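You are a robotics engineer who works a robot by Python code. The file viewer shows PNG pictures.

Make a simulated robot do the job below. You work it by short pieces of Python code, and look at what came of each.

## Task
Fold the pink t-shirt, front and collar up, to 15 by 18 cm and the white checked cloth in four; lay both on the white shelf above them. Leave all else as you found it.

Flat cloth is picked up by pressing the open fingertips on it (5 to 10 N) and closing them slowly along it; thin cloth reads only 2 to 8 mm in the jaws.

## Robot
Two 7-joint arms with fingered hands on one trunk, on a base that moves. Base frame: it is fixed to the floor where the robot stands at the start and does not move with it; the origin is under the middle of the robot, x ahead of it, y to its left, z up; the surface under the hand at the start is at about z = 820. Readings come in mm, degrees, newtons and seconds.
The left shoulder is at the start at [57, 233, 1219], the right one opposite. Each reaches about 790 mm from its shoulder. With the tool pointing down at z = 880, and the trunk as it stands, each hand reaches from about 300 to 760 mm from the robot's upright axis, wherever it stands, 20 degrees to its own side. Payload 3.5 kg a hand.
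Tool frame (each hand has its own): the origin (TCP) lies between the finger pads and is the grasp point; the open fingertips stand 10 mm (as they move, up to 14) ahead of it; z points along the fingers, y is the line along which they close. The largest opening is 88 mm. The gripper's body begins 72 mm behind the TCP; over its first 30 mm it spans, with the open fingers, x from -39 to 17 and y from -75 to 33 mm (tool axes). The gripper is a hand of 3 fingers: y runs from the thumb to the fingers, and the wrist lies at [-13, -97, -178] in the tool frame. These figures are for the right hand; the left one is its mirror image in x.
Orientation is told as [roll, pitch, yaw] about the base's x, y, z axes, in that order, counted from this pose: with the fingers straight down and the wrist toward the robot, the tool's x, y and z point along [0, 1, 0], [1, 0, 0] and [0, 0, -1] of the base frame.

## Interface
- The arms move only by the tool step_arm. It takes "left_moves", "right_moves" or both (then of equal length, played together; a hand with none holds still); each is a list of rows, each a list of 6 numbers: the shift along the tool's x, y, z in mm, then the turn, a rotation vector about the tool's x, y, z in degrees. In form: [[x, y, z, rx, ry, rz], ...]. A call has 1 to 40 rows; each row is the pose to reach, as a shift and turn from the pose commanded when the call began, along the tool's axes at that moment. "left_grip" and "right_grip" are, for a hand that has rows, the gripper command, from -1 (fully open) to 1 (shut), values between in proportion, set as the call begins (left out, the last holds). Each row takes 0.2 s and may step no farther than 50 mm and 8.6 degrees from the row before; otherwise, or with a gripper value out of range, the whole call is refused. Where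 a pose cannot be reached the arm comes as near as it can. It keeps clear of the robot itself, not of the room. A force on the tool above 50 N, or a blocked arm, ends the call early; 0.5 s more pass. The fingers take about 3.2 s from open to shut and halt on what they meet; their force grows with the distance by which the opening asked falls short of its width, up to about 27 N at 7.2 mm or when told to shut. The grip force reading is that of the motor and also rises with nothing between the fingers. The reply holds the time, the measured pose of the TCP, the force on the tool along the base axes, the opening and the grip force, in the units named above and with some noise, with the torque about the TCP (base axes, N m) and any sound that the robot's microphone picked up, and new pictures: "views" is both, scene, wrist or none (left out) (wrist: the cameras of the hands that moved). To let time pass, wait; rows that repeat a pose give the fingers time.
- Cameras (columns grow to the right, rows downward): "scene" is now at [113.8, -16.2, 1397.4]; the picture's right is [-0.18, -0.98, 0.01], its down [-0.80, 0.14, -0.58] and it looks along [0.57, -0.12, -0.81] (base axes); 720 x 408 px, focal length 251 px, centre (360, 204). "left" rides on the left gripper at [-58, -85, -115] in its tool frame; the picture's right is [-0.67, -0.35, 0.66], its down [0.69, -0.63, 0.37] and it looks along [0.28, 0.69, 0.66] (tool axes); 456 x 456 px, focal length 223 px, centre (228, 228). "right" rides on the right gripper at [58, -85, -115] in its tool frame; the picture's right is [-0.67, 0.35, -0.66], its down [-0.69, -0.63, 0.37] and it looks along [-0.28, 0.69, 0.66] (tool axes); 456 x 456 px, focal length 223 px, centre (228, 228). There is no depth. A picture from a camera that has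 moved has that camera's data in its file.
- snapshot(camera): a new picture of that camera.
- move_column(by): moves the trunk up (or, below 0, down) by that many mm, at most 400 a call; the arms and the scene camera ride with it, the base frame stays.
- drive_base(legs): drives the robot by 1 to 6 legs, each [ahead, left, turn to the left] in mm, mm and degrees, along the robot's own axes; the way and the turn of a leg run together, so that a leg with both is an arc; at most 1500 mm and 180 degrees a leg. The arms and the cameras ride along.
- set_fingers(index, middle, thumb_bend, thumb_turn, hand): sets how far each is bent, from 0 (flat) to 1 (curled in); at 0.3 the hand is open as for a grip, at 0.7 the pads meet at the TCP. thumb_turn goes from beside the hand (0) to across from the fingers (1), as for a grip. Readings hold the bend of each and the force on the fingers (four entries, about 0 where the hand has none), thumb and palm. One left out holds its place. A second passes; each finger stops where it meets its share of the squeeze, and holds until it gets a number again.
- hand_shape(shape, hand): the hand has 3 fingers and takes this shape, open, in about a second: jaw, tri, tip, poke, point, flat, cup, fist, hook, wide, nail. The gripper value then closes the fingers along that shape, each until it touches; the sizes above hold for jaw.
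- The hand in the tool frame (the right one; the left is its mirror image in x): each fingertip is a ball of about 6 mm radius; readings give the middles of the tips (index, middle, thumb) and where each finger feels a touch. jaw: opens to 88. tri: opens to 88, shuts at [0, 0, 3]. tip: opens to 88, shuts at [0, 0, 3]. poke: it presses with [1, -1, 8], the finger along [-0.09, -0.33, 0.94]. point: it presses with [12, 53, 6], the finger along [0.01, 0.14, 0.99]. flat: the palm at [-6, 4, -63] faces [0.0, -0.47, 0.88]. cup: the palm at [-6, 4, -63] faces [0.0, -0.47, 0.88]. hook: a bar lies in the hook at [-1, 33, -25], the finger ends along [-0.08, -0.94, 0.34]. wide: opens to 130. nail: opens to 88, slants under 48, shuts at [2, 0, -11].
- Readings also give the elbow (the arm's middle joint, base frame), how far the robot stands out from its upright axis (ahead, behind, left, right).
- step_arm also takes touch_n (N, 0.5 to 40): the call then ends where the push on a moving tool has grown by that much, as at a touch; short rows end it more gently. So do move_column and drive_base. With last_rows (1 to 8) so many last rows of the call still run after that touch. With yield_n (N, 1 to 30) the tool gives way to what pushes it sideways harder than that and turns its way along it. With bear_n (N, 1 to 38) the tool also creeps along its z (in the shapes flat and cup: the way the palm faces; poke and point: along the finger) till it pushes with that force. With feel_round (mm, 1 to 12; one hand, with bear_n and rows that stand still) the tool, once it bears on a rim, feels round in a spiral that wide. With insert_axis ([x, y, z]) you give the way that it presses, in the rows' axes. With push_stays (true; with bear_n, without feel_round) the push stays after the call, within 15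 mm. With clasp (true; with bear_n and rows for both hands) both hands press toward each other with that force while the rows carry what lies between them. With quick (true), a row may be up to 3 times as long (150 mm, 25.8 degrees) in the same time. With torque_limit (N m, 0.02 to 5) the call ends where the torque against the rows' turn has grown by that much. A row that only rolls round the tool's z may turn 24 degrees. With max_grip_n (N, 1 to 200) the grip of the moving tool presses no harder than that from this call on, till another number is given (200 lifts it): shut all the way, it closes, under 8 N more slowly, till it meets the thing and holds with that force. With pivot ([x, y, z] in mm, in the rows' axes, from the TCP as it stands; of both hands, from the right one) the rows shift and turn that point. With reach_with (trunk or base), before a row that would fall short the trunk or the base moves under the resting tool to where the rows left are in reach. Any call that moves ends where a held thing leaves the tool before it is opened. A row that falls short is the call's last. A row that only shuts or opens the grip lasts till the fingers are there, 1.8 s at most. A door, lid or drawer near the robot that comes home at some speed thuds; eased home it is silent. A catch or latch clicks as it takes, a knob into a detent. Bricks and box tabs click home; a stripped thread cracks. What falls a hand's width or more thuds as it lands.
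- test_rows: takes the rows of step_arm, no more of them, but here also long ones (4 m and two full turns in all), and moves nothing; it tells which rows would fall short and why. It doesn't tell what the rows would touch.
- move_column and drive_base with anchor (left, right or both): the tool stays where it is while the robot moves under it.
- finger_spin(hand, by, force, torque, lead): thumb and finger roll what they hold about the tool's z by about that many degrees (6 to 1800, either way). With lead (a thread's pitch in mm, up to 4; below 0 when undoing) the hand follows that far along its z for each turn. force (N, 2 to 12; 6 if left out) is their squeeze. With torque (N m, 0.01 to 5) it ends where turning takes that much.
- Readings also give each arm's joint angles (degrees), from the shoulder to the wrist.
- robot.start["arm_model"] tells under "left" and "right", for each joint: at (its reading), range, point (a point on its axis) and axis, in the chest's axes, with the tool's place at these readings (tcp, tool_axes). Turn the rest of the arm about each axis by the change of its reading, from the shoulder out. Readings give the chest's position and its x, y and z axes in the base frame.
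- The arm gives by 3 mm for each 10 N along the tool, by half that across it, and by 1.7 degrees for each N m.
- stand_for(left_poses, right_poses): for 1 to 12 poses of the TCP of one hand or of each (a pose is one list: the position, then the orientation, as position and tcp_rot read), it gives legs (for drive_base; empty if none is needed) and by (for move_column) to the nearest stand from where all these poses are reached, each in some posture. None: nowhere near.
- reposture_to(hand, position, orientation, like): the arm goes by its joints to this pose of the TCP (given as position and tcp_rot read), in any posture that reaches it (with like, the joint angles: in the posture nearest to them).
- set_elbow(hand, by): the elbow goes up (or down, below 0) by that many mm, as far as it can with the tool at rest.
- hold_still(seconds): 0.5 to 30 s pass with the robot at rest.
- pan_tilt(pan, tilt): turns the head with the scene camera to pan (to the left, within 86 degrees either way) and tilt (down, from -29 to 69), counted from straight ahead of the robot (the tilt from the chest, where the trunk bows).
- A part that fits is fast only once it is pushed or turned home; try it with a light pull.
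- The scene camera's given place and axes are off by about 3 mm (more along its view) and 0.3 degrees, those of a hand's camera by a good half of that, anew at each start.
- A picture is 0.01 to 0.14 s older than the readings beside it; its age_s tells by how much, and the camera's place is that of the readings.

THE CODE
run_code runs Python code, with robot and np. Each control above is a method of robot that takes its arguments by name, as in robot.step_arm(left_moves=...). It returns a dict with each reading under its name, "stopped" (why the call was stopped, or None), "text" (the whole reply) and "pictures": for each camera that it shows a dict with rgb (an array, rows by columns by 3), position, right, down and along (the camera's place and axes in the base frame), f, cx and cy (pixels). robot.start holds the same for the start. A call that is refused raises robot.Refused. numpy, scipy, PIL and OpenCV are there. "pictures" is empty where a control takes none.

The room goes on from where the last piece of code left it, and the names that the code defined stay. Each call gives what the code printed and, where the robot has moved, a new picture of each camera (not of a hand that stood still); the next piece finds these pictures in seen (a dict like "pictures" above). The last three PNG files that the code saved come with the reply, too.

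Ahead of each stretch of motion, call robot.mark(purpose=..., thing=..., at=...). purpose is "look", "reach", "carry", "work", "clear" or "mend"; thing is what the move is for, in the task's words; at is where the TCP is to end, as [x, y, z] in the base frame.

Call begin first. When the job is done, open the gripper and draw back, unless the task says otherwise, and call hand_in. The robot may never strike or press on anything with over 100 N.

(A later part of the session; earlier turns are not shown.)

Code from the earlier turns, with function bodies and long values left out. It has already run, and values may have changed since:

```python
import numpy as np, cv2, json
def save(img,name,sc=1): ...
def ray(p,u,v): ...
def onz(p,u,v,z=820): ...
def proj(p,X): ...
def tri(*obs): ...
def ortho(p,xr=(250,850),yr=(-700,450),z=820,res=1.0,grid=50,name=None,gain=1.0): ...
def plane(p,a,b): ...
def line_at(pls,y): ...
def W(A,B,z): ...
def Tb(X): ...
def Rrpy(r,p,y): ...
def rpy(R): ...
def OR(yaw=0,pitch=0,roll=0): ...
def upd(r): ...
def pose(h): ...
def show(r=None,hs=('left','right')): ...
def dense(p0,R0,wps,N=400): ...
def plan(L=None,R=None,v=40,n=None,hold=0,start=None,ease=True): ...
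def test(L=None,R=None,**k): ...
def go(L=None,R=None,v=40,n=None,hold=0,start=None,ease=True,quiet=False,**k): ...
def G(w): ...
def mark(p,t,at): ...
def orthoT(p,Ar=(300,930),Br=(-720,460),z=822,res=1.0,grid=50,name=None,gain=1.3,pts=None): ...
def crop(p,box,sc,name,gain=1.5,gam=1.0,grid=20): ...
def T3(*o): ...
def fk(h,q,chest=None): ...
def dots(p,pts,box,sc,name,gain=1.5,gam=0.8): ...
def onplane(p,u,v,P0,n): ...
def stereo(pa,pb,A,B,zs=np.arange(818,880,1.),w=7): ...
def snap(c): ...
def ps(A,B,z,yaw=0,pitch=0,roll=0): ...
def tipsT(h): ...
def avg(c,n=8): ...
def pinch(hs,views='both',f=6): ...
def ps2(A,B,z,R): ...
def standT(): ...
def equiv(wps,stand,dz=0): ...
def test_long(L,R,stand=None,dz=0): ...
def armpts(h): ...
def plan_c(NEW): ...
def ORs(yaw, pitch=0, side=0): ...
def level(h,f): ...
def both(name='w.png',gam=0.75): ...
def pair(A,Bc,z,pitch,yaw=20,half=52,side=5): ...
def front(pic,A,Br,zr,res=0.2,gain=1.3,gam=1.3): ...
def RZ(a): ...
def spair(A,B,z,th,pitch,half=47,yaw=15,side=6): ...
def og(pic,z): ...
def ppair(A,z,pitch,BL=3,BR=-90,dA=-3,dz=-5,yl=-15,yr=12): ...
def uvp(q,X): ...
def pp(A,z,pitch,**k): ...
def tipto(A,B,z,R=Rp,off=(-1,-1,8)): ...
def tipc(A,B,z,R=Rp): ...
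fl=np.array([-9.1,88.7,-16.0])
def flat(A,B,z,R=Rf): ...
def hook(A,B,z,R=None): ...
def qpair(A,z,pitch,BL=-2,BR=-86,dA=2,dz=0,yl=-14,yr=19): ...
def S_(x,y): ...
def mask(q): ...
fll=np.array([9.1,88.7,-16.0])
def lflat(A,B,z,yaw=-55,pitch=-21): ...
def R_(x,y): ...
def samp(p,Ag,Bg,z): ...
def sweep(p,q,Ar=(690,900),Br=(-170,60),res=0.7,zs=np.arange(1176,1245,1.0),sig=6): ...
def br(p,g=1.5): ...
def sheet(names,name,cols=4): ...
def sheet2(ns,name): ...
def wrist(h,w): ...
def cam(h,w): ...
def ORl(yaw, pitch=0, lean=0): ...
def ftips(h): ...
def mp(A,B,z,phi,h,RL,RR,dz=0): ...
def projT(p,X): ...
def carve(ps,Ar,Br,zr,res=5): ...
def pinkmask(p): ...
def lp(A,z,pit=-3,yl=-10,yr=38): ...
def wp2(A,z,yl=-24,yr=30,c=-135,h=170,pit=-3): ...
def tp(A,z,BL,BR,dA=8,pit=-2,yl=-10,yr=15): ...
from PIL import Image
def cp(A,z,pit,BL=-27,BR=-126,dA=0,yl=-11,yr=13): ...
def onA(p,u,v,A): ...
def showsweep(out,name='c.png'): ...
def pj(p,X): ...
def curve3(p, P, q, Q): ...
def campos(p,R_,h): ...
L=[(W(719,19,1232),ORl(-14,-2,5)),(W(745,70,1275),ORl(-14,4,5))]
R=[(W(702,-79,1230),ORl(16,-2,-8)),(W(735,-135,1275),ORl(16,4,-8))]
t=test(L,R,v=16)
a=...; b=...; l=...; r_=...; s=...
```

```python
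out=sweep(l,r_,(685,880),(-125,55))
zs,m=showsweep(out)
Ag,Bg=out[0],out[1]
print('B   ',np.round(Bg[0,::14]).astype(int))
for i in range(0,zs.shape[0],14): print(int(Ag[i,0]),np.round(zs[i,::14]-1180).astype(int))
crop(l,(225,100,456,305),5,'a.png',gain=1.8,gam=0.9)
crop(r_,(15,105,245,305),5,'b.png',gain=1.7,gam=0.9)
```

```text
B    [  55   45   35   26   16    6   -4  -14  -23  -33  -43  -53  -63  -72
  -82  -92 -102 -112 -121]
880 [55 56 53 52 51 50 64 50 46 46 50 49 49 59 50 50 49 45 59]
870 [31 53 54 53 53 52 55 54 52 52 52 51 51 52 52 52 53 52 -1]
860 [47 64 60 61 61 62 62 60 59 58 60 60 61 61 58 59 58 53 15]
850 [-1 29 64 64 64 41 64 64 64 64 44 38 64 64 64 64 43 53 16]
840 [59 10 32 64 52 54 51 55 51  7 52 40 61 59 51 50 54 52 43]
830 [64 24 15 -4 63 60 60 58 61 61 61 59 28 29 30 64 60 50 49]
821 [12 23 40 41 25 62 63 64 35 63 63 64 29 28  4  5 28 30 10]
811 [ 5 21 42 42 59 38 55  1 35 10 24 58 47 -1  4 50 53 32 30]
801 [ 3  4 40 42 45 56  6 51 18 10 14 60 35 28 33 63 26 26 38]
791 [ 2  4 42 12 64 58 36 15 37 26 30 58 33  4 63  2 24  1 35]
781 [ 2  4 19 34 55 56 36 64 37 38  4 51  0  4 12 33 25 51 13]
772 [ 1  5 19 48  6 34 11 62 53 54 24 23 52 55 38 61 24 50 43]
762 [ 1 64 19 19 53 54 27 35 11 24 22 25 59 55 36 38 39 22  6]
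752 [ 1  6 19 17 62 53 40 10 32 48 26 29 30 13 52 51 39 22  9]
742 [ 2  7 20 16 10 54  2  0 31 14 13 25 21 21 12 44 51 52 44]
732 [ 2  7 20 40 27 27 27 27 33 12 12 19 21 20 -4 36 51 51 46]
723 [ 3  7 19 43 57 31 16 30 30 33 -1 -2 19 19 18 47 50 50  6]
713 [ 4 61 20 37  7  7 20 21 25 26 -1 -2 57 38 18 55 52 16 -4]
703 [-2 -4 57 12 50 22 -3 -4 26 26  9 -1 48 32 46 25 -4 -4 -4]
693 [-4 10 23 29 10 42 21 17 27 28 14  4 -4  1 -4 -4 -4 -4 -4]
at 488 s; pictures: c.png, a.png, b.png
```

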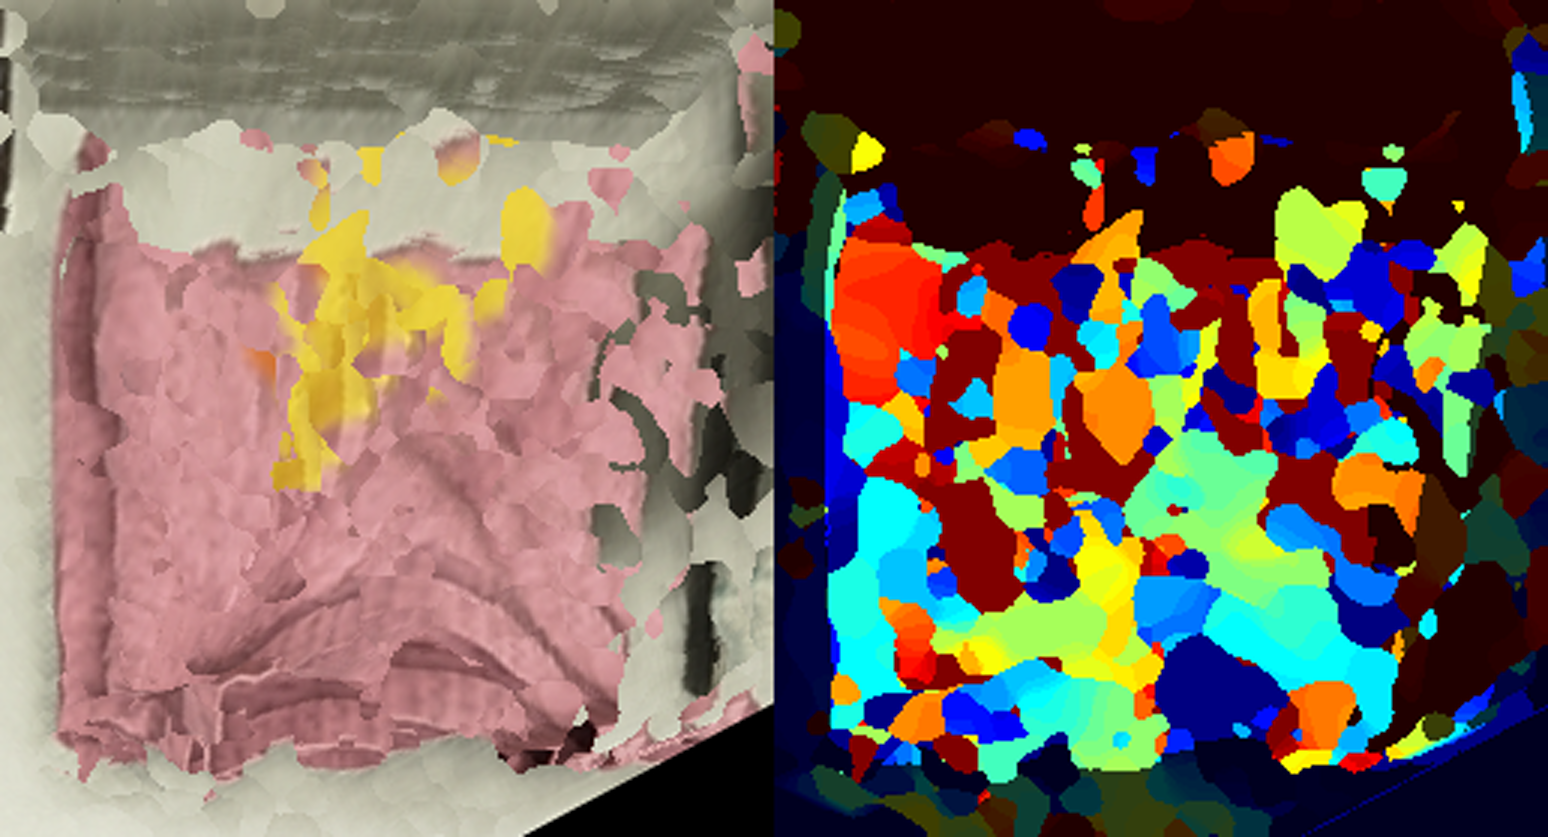

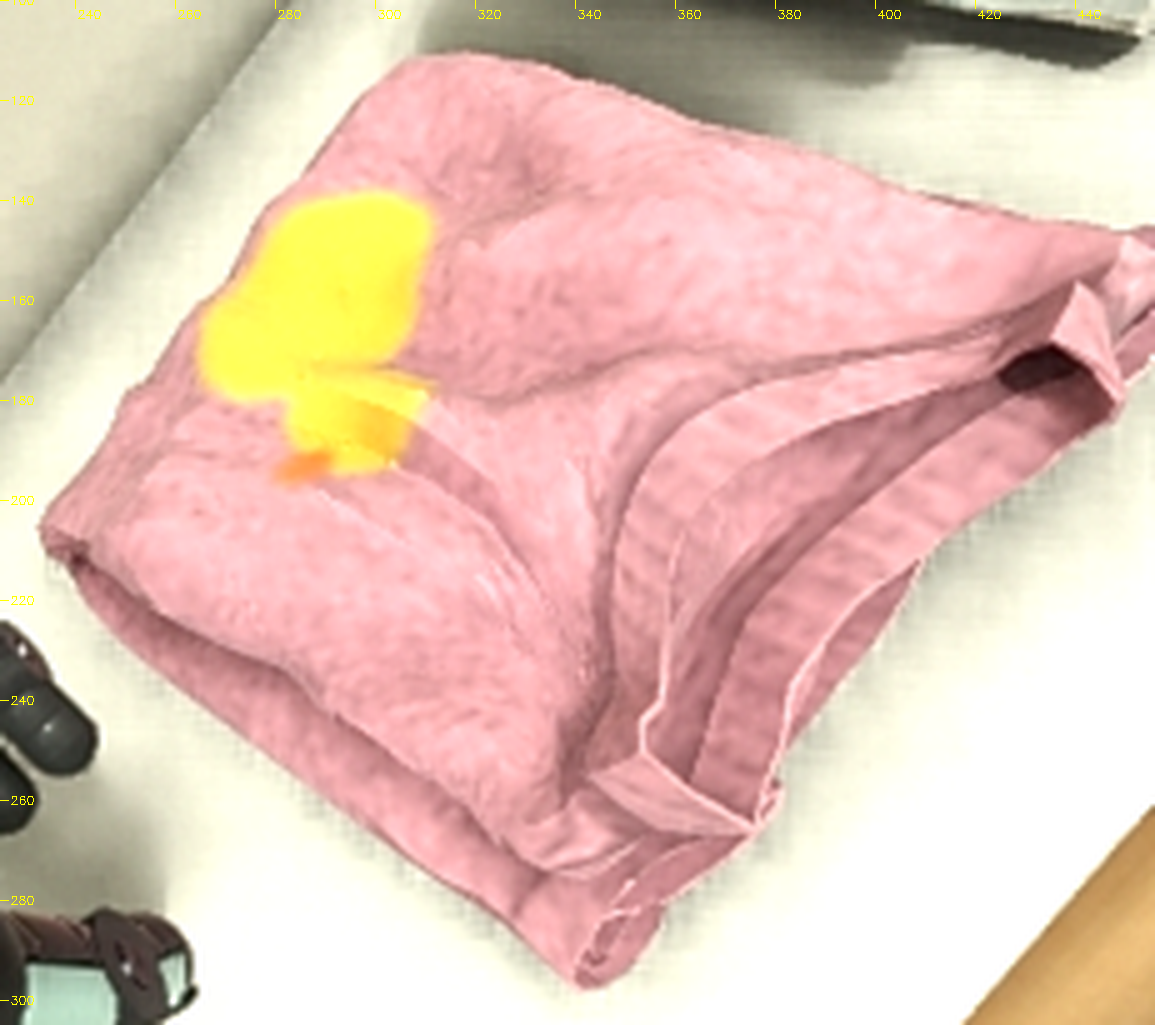

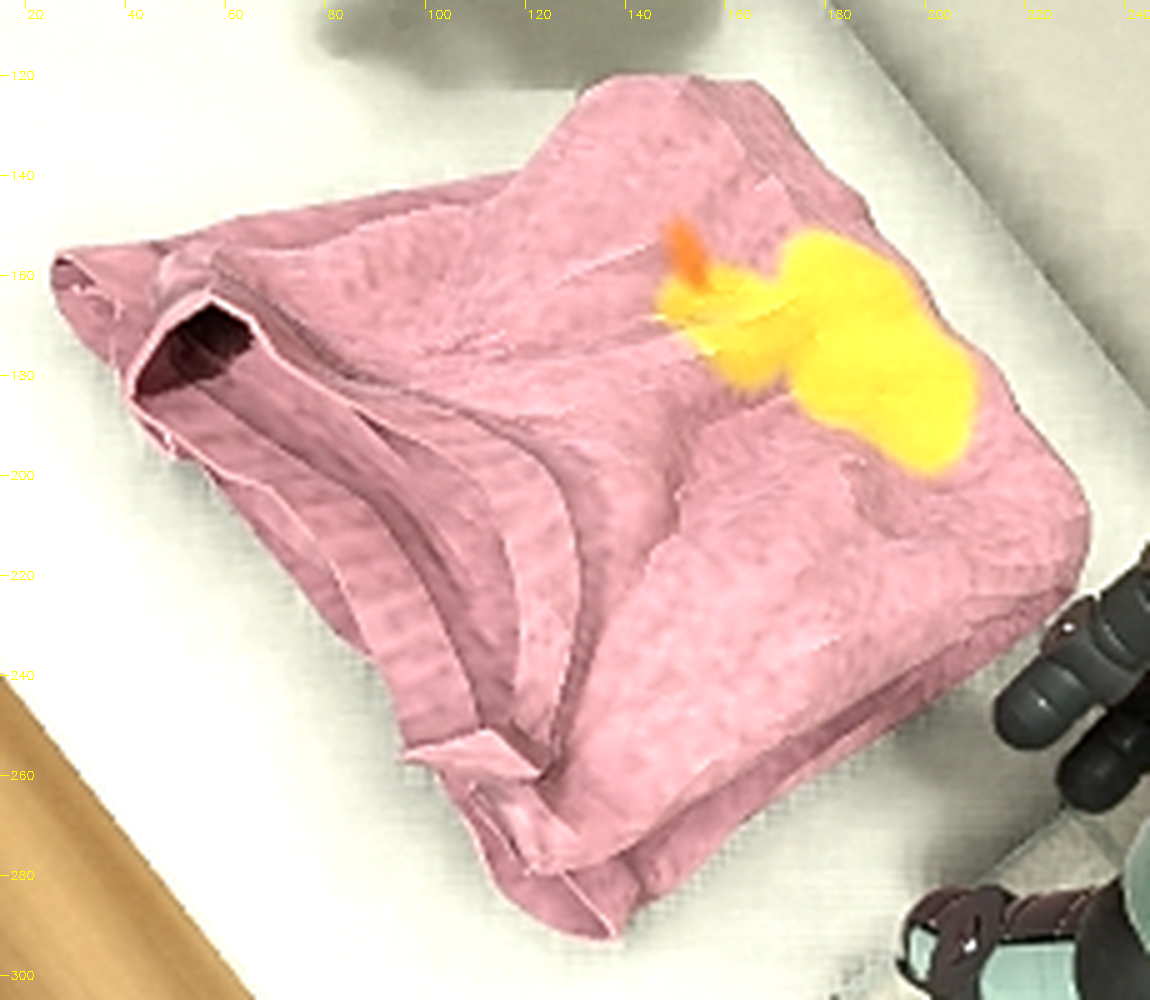

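```python
for n,a,b in (('Ltip',(376,266),(41.5,185)),('Rtip',(450,181),(95,256)),('hem L',(343,297),(25,158)),('far L',(233,205),(166,122)),('bump',(251,177),(186,143)),('bump2',(281,140),(210,177)),('beak',(280,196),(150,148)),('L arch',(354,249),(57,164)),('R arch',(434,168),(112,251)),('duck tail',(310,142),(203,199)),('duck breast',(266,172),(175,151))):
    print(n,T3((l,)+a,(r_,)+b))
print(T3((r_,138,293),(s,326,152)))
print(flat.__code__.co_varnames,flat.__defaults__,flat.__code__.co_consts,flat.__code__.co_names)
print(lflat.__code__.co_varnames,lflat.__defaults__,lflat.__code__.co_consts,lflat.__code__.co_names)
```

```text
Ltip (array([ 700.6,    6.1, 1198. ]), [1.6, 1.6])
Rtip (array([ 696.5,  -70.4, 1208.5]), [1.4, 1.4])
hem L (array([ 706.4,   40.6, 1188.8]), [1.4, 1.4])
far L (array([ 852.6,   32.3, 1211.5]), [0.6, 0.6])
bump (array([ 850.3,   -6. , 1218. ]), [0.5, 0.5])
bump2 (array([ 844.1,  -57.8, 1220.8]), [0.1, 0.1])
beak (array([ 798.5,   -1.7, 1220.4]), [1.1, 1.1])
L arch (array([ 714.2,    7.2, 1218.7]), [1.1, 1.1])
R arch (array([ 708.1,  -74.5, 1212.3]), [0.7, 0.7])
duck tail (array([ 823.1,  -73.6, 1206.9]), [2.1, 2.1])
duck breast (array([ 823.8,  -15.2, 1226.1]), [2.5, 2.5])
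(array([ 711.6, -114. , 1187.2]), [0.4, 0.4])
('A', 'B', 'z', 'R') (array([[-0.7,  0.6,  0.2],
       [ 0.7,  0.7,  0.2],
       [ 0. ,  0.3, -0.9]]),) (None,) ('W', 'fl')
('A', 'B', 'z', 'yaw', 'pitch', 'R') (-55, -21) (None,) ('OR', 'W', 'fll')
at 488 s; pictures: none, as the robot has not moved
```

```python
print(fl,fll)
def rflat(A,B,z,yaw,pitch):
    R_=OR(yaw,pitch); return (W(A,B,z)-R_@np.array(fl),R_)
for yaw in (25,35):
  pl=lflat(835,2,1196,-yaw,-22); pr=rflat(835,-72,1196,yaw,-22)
  for h,(p,R_),sx in (('l',pl,-1),('r',pr,1)):
    pts={'tcp':[0,0,0],'tipI':[12*sx,90,-17],'tipM':[-12*sx,90,-17],'palm':[-6*sx,4,-63],'cam':[58*sx,-85,-115],'wrist':[-13*sx,-97,-178],'heel':[-6*sx,-40,-87],'thumb':[35*sx,-10,-60]}
    print(yaw,h,{k:Tb(p+R_@np.array(v,float)).round(0).tolist() for k,v in pts.items()})
  L=[lflat(835,2,1245,-yaw,-22),pl];R=[rflat(835,-72,1245,yaw,-22),pr]
  t=test(L,R,v=20)
```

```text
[ -9.1  88.7 -16. ] [  9.1  88.7 -16. ]
25 l {'tcp': [762.0, 26.0, 1148.0], 'tipI': [827.0, -17.0, 1197.0], 'tipM': [837.0, 4.0, 1197.0], 'palm': [747.0, 40.0, 1208.0], 'cam': [627.0, 25.0, 1223.0], 'wrist': [626.0, 104.0, 1277.0], 'heel': [701.0, 61.0, 1214.0], 'thumb': [718.0, 8.0, 1200.0]}
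25 r {'tcp': [762.0, -96.0, 1148.0], 'tipI': [827.0, -53.0, 1197.0], 'tipM': [837.0, -74.0, 1197.0], 'palm': [747.0, -110.0, 1208.0], 'cam': [627.0, -95.0, 1223.0], 'wrist': [626.0, -174.0, 1277.0], 'heel': [701.0, -131.0, 1214.0], 'thumb': [718.0, -78.0, 1200.0]}
every row is in reach
left fingertips at the last pose, as now bent (base frame): [[772.0, -75.0, 1152.0], [779.0, -63.0, 1152.0], [745.0, -53.0, 1138.0]]
right fingertips at the last pose, as now bent (base frame): [[761.0, -173.0, 1152.0], [766.0, -187.0, 1151.0], [730.0, -188.0, 1139.0]]
35 l {'tcp': [767.0, 38.0, 1148.0], 'tipI': [824.0, -16.0, 1197.0], 'tipM': [837.0, 4.0, 1197.0], 'palm': [754.0, 55.0, 1208.0], 'cam': [634.0, 61.0, 1223.0], 'wrist': [646.0, 139.0, 1277.0], 'heel': [714.0, 83.0, 1214.0], 'thumb': [721.0, 28.0, 1200.0]}
35 r {'tcp': [767.0, -108.0, 1148.0], 'tipI': [824.0, -54.0, 1197.0], 'tipM': [837.0, -74.0, 1197.0], 'palm': [754.0, -125.0, 1208.0], 'cam': [634.0, -131.0, 1223.0], 'wrist': [646.0, -209.0, 1277.0], 'heel': [714.0, -153.0, 1214.0], 'thumb': [721.0, -98.0, 1200.0]}
every row is in reach
left fingertips at the last pose, as now bent (base frame): [[776.0, -66.0, 1152.0], [785.0, -55.0, 1152.0], [754.0, -39.0, 1138.0]]
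right fingertips at the last pose, as now bent (base frame): [[763.0, -183.0, 1152.0], [770.0, -196.0, 1151.0], [735.0, -204.0, 1139.0]]
at 488 s; pictures: scene
```

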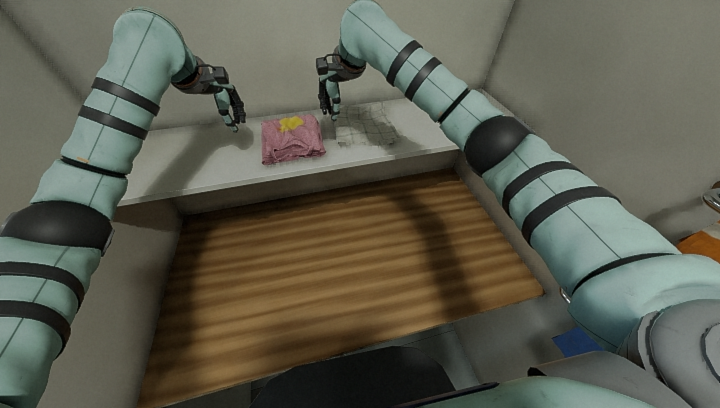

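```python
pl=lflat(846,-2,1199,-32,-20); pr=rflat(846,-68,1199,32,-20)
mark('work','pink t-shirt',pl[0])
r=robot.hand_shape(shape='flat',hand='left'); upd(r)
r=robot.hand_shape(shape='flat',hand='right'); upd(r)
print(tipsT('left'),tipsT('right'))
L=[lflat(846,2,1262,-30,-17),lflat(846,-2,1236,-32,-20)];R=[rflat(846,-72,1262,30,-17),rflat(846,-68,1236,32,-20)]
t=test(L,R,v=25)
if 'every row' in t['text']:
    r=go(L,R,v=25)
    print(tipsT('left'),tipsT('right'))
    l=avg('left',4); r_=avg('right',4); s=avg('scene',4)
    both('w.png')
    crop(s,(220,70,400,205),7,'sc.png',gain=1.1)
```

```text
[[ 823.2   42.7 1291.4]
 [ 836.2   57.6 1283.6]
 [ 787.9   28.  1313.8]] [[ 809.1 -105.7 1287.7]
 [ 817.8 -122.4 1278.1]
 [ 772.1  -90.2 1314.3]]
every row is in reach
left fingertips at the last pose, as now bent (base frame): [[821.0, -108.0, 1238.0], [840.0, -100.0, 1236.0], [776.0, -104.0, 1245.0]]
right fingertips at the last pose, as now bent (base frame): [[815.0, -152.0, 1234.0], [829.0, -167.0, 1230.0], [768.0, -142.0, 1242.0]]
t 492.0 stopped: None
left T [ 774.7   31.8 1190.4] rpy [  0.2 -19.7 -32. ] F [-0.4, 1.1, 0.9] w 0.0 gf 0.1 ff [0.0, 0.0, 0.0, 0.0, 0.0, 0.0] elb [ 420.3  265.1 1228. ] q [ 50.  28. -23.  80.  60. -68.  23.]
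right T [ 774.4 -101.7 1190.8] rpy [  0.2 -19.9  31.9] F [-0.6, 0.5, -0.9] w 0.0 gf 0.1 ff [0.0, 0.1, 0.1, 0.1, 0.0, 0.0] elb [ 412.6 -346.9 1272. ] q [ 63.  21. -39.  66.  63. -56.  22.]
[[ 827.5  -12.4 1238.1]
 [ 846.3   -2.7 1236. ]
 [ 783.7  -14.2 1244.1]] [[ 828.8  -56.4 1236.9]
 [ 845.8  -68.5 1236.1]
 [ 783.8  -56.  1245.2]]
at 492 s; pictures: scene, right, left, w.png, sc.png
```

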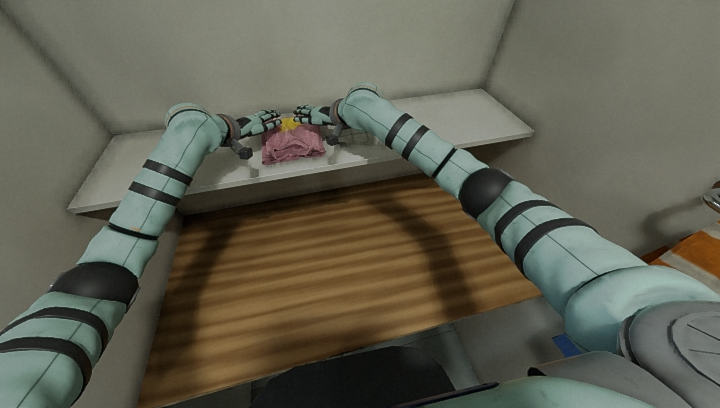

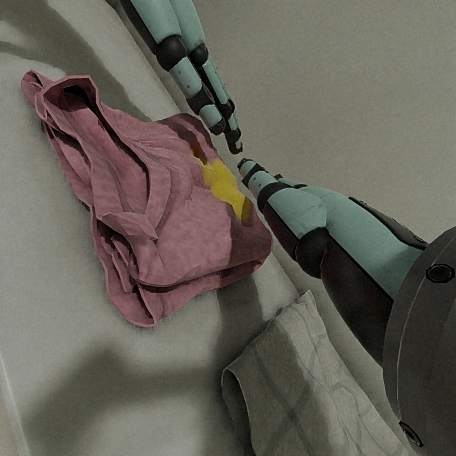

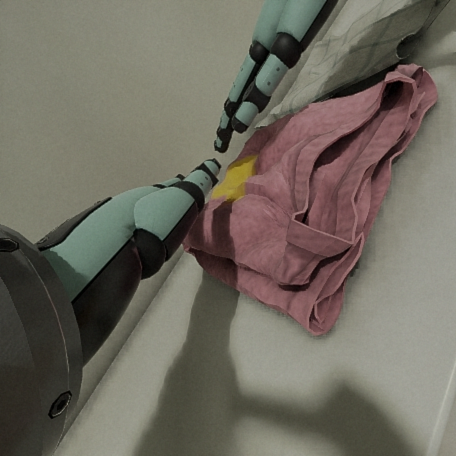

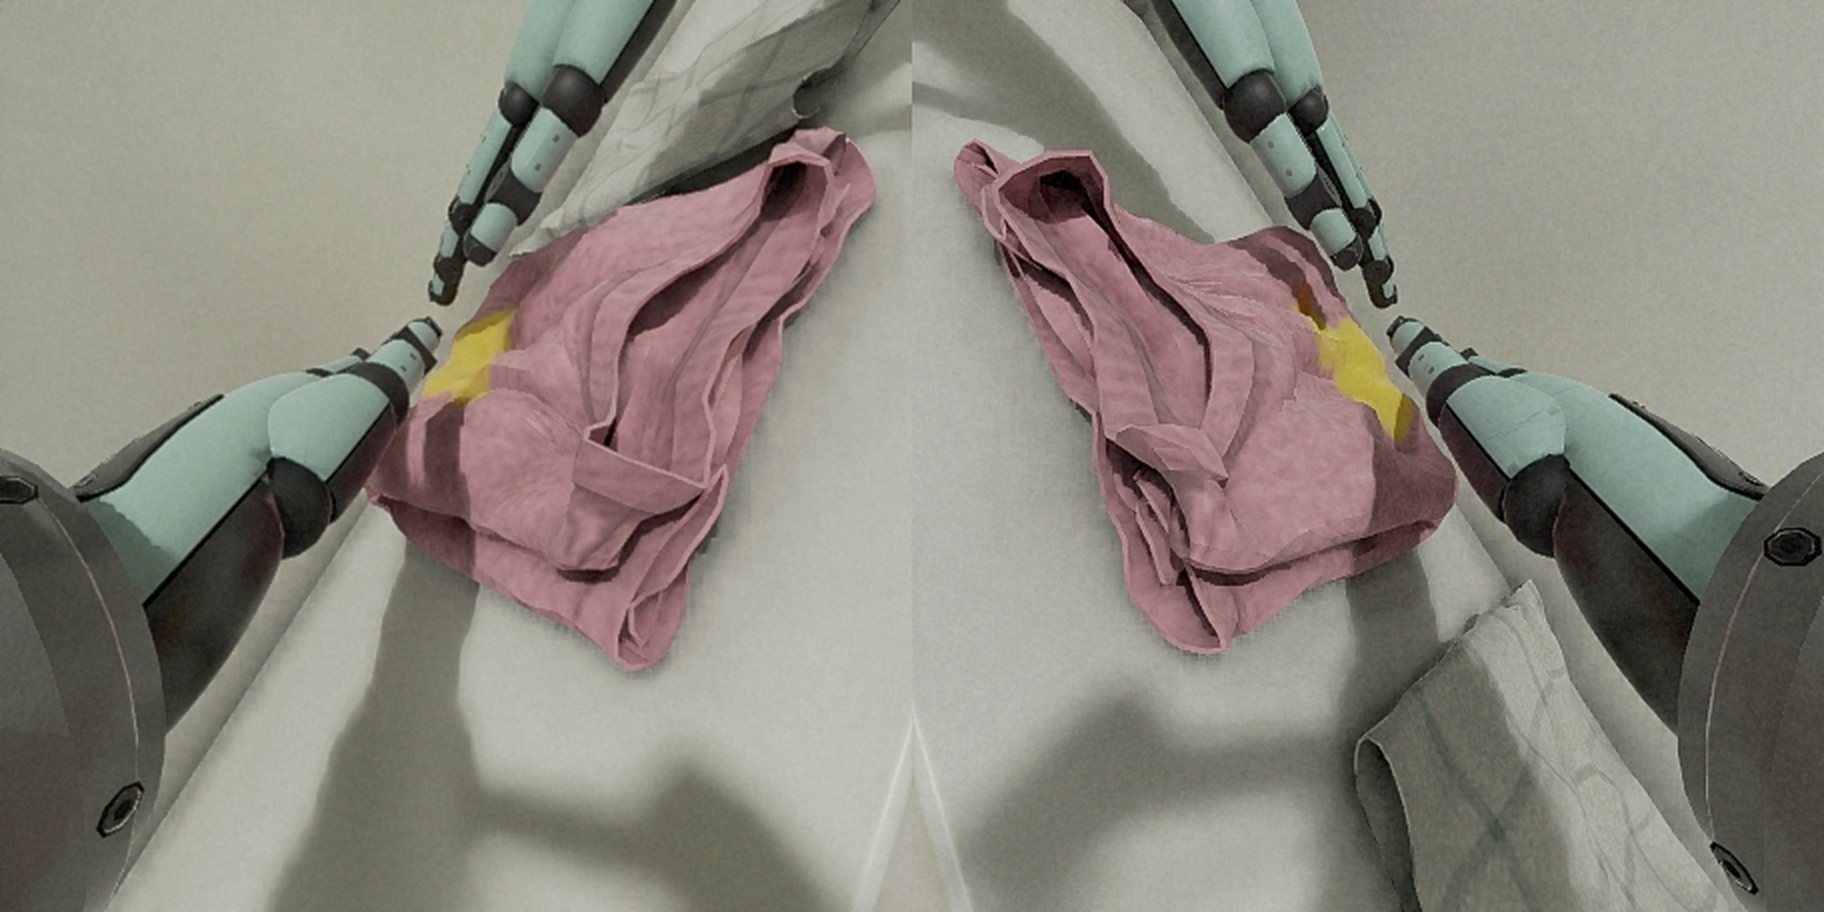

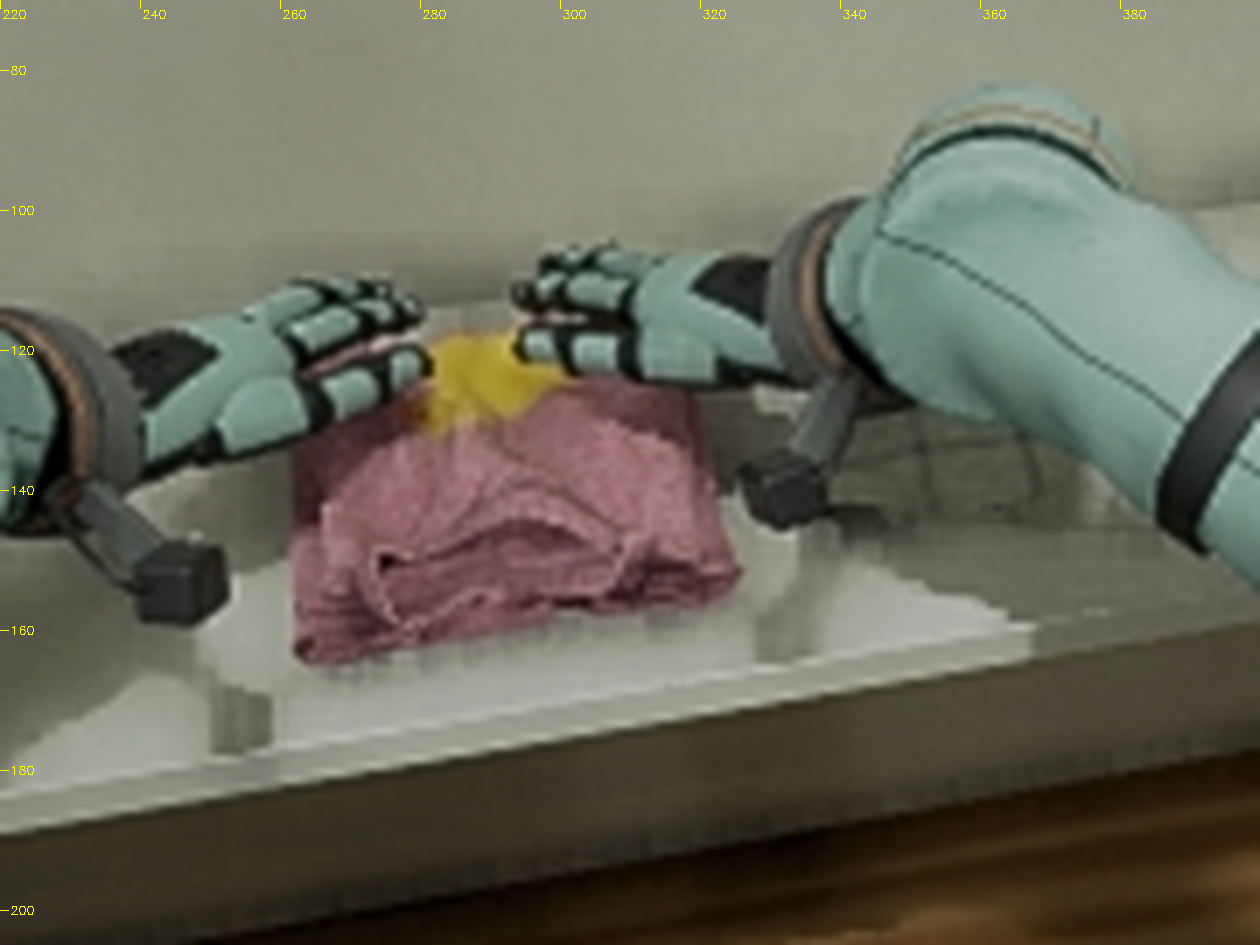

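```python
L=[lflat(848,-2,1216,-32,-20),lflat(854,-2,1199,-32,-20)];R=[rflat(848,-68,1216,32,-20),rflat(854,-68,1199,32,-20)]
r=go(L,R,n=8,hold=2,touch_n=8)
print(tipsT('left'),tipsT('right'))
l=avg('left',4); r_=avg('right',4); s=avg('scene',6)
both('w.png')
crop(s,(220,70,400,205),7,'sc.png',gain=1.1)
```

```text
t 494.3 stopped: None
left T [ 783.8   31.9 1153.7] rpy [ -0.2 -20.3 -31.8] F [0.2, 1.2, 1.5] w 0.0 gf 0.1 ff [0.1, 0.0, 0.0, 0.0, 0.1, 0.0] elb [ 415.   258.4 1216. ] q [ 48.  27. -24.  76.  58. -60.  18.]
right T [ 783.8 -101.5 1153.9] rpy [ -0.1 -20.2  32. ] F [0.3, 0.0, -1.0] w 0.0 gf 0.1 ff [0.0, 0.0, 0.0, 0.0, 0.0, 0.1] elb [ 409.2 -335.2 1261. ] q [ 62.  19. -40.  60.  61. -49.  16.]
[[ 836.5  -11.7 1202.1]
 [ 855.    -0.7 1200.7]
 [ 792.6  -13.5 1208. ]] [[ 836.4  -57.1 1202.2]
 [ 854.8  -68.2 1199.6]
 [ 792.8  -55.8 1208.3]]
at 495 s; pictures: scene, right, left, w.png, sc.png
```

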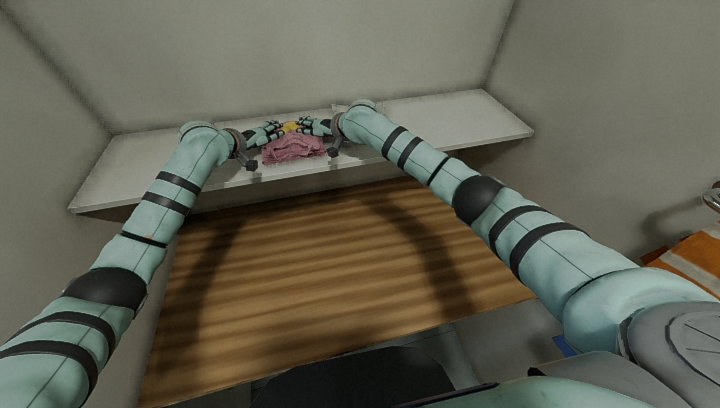

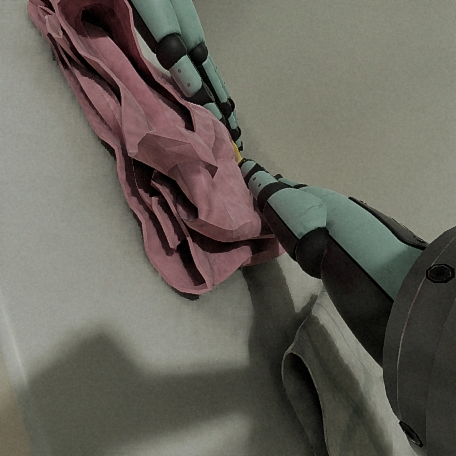

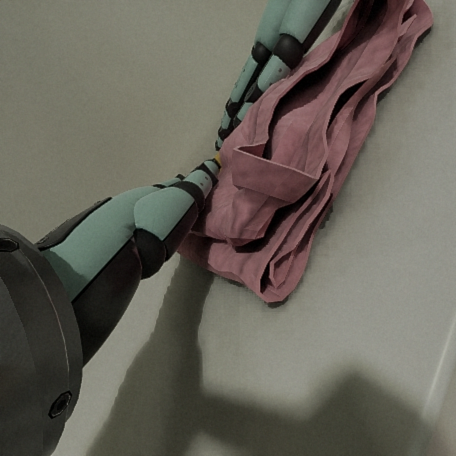

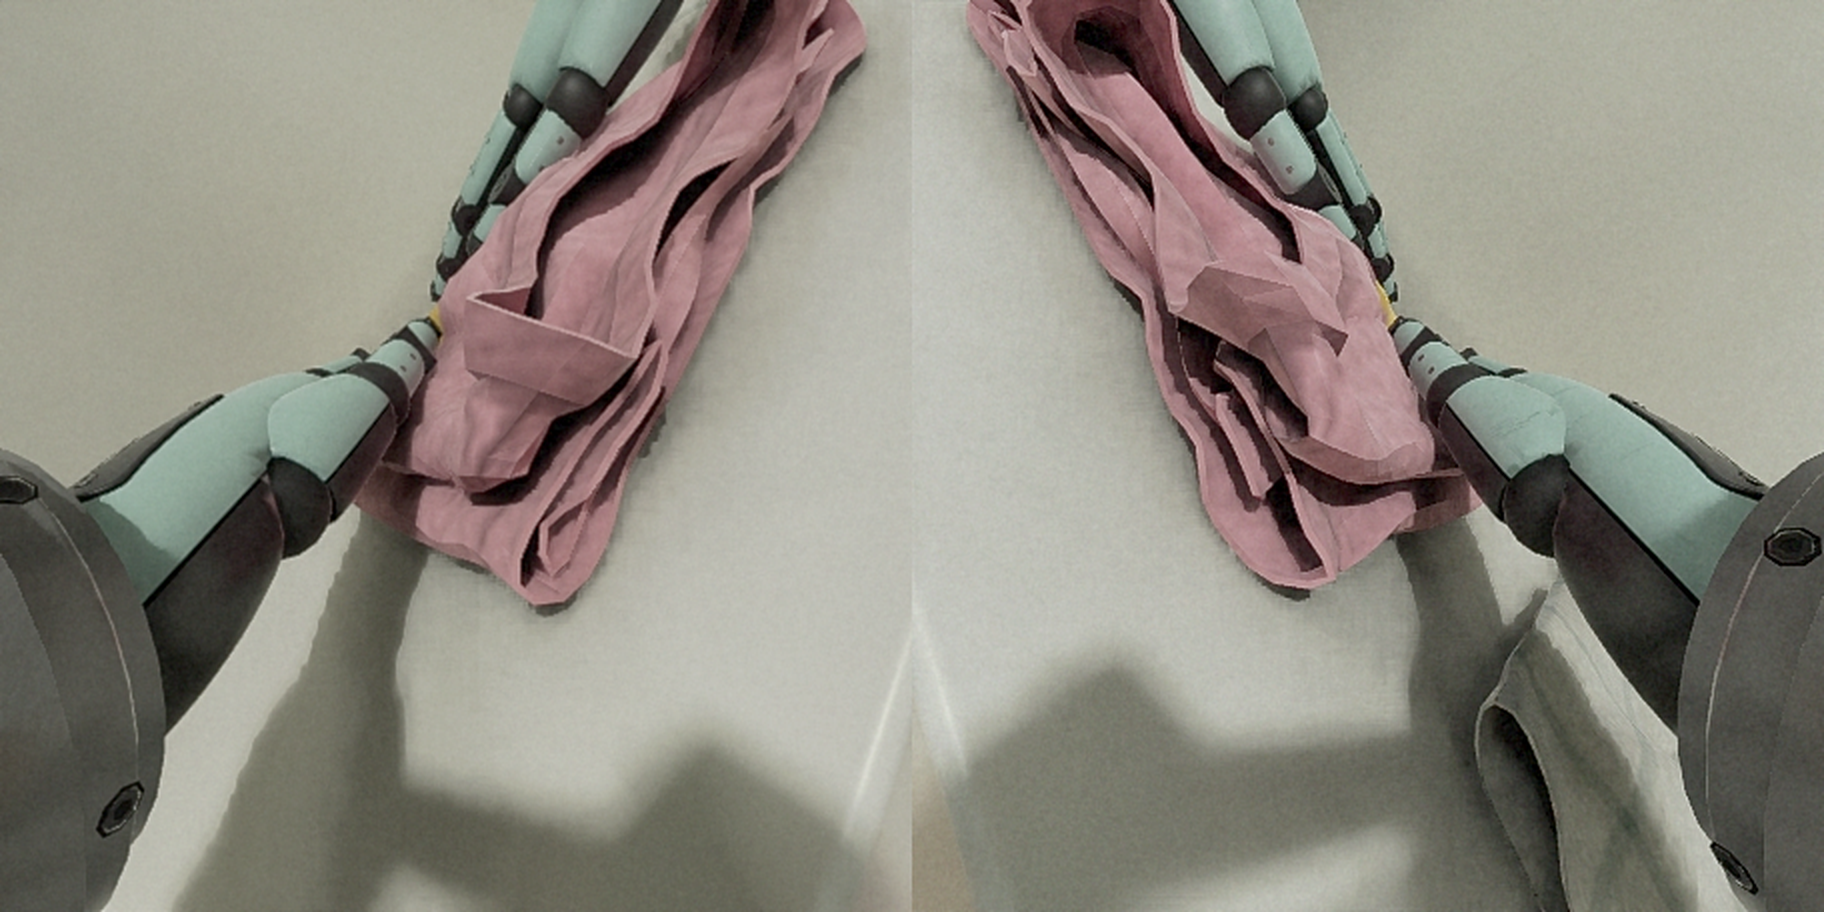

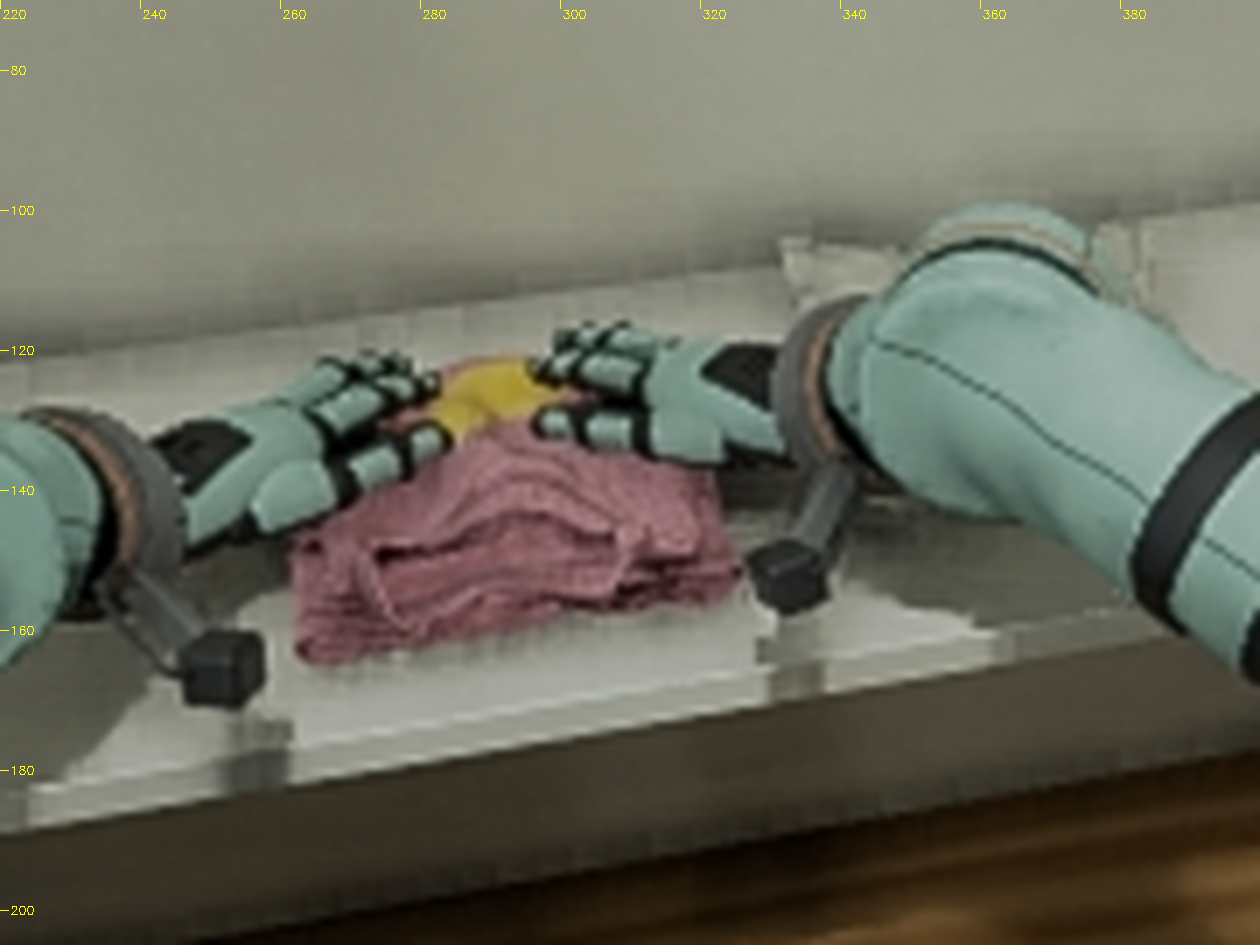

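```python
L=[lflat(857,-2,1193,-32,-20)];R=[rflat(857,-68,1193,32,-20)]
r=go(L,R,n=3,hold=3,touch_n=7)
print(tipsT('left'),tipsT('right'))
mark('clear','pink t-shirt',W(745,-30,1275))
L=[lflat(857,-2,1230,-32,-20),(W(765,60,1235),ORl(-20,-8,3)),(W(745,70,1275),ORl(-14,4,5))]
R=[rflat(857,-68,1230,32,-20),(W(760,-128,1235),ORl(20,-8,-4)),(W(738,-135,1275),ORl(16,4,-8))]
t=test(L,R,v=18)
if 'every row' in t['text']:
    r=go(L,R,v=18)
    l=avg('left',8); r_=avg('right',8); s=avg('scene',8)
    both('w.png')
    a=orthoT(l,(660,900),(-140,70),z=1198,res=0.3,grid=20,gain=1.6)
    b=orthoT(r_,(660,900),(-140,70),z=1198,res=0.3,grid=20,gain=1.6)
    Image.fromarray(np.hstack([a,b]).astype(np.uint8)).save('c.png')
    crop(s,(252,105,342,175),14,'sc.png',gain=1.2)
```

```text
t 497.8 stopped: None
left T [ 785.5   31.1 1148.9] rpy [  0.2 -20.3 -32.4] F [0.1, 0.5, 1.6] w 0.0 gf 0.1 ff [0.1, 0.0, 0.0, 0.1, 0.0, 0.0] elb [ 415.3  256.4 1216. ] q [ 48.  26. -24.  74.  58. -59.  16.]
right T [ 786.2 -101.8 1148.2] rpy [ -0.1 -20.   32.1] F [-0.5, -0.5, 0.5] w 0.0 gf 0.1 ff [0.0, 0.0, 0.0, 0.1, 0.0, 0.0] elb [ 409.9 -332.1 1261. ] q [ 62.  18. -40.  58.  62. -48.  14.]
[[ 838.   -13.5 1197.5]
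 [ 857.    -3.2 1195. ]
 [ 793.7  -14.6 1202.9]] [[ 839.   -57.2 1196.3]
 [ 856.5  -68.1 1195.3]
 [ 795.3  -56.  1202.5]]
every row is in reach
left fingertips at the last pose, as now bent (base frame): [[823.0, -53.0, 1290.0], [836.0, -39.0, 1283.0], [786.0, -63.0, 1314.0]]
right fingertips at the last pose, as now bent (base frame): [[798.0, -198.0, 1291.0], [808.0, -215.0, 1284.0], [763.0, -183.0, 1315.0]]
t 501.2 stopped: None
left T [ 745.8   69.2 1274.8] rpy [ -5.    4.4 -13.8] F [-1.4, 0.2, 0.4] w 80.5 gf 0.1 ff [0.1, 0.1, 0.0, 0.0, 0.1, 0.0] elb [ 460.1  252.6 1315. ] q [  67.   32.  -22.   74.   83. -112.   61.]
right T [ 738.8 -134.6 1274.8] rpy [ 7.9  4.1 16. ] F [-0.2, 0.6, -1.7] w 0.0 gf 0.0 ff [0.0, 0.1, 0.0, 0.1, 0.0, 0.1] elb [ 436.2 -333.1 1353. ] q [ 78.  23. -36.  60.  86. -97.  53.]
at 501 s; pictures: scene, right, left, w.png, c.png, sc.png
```

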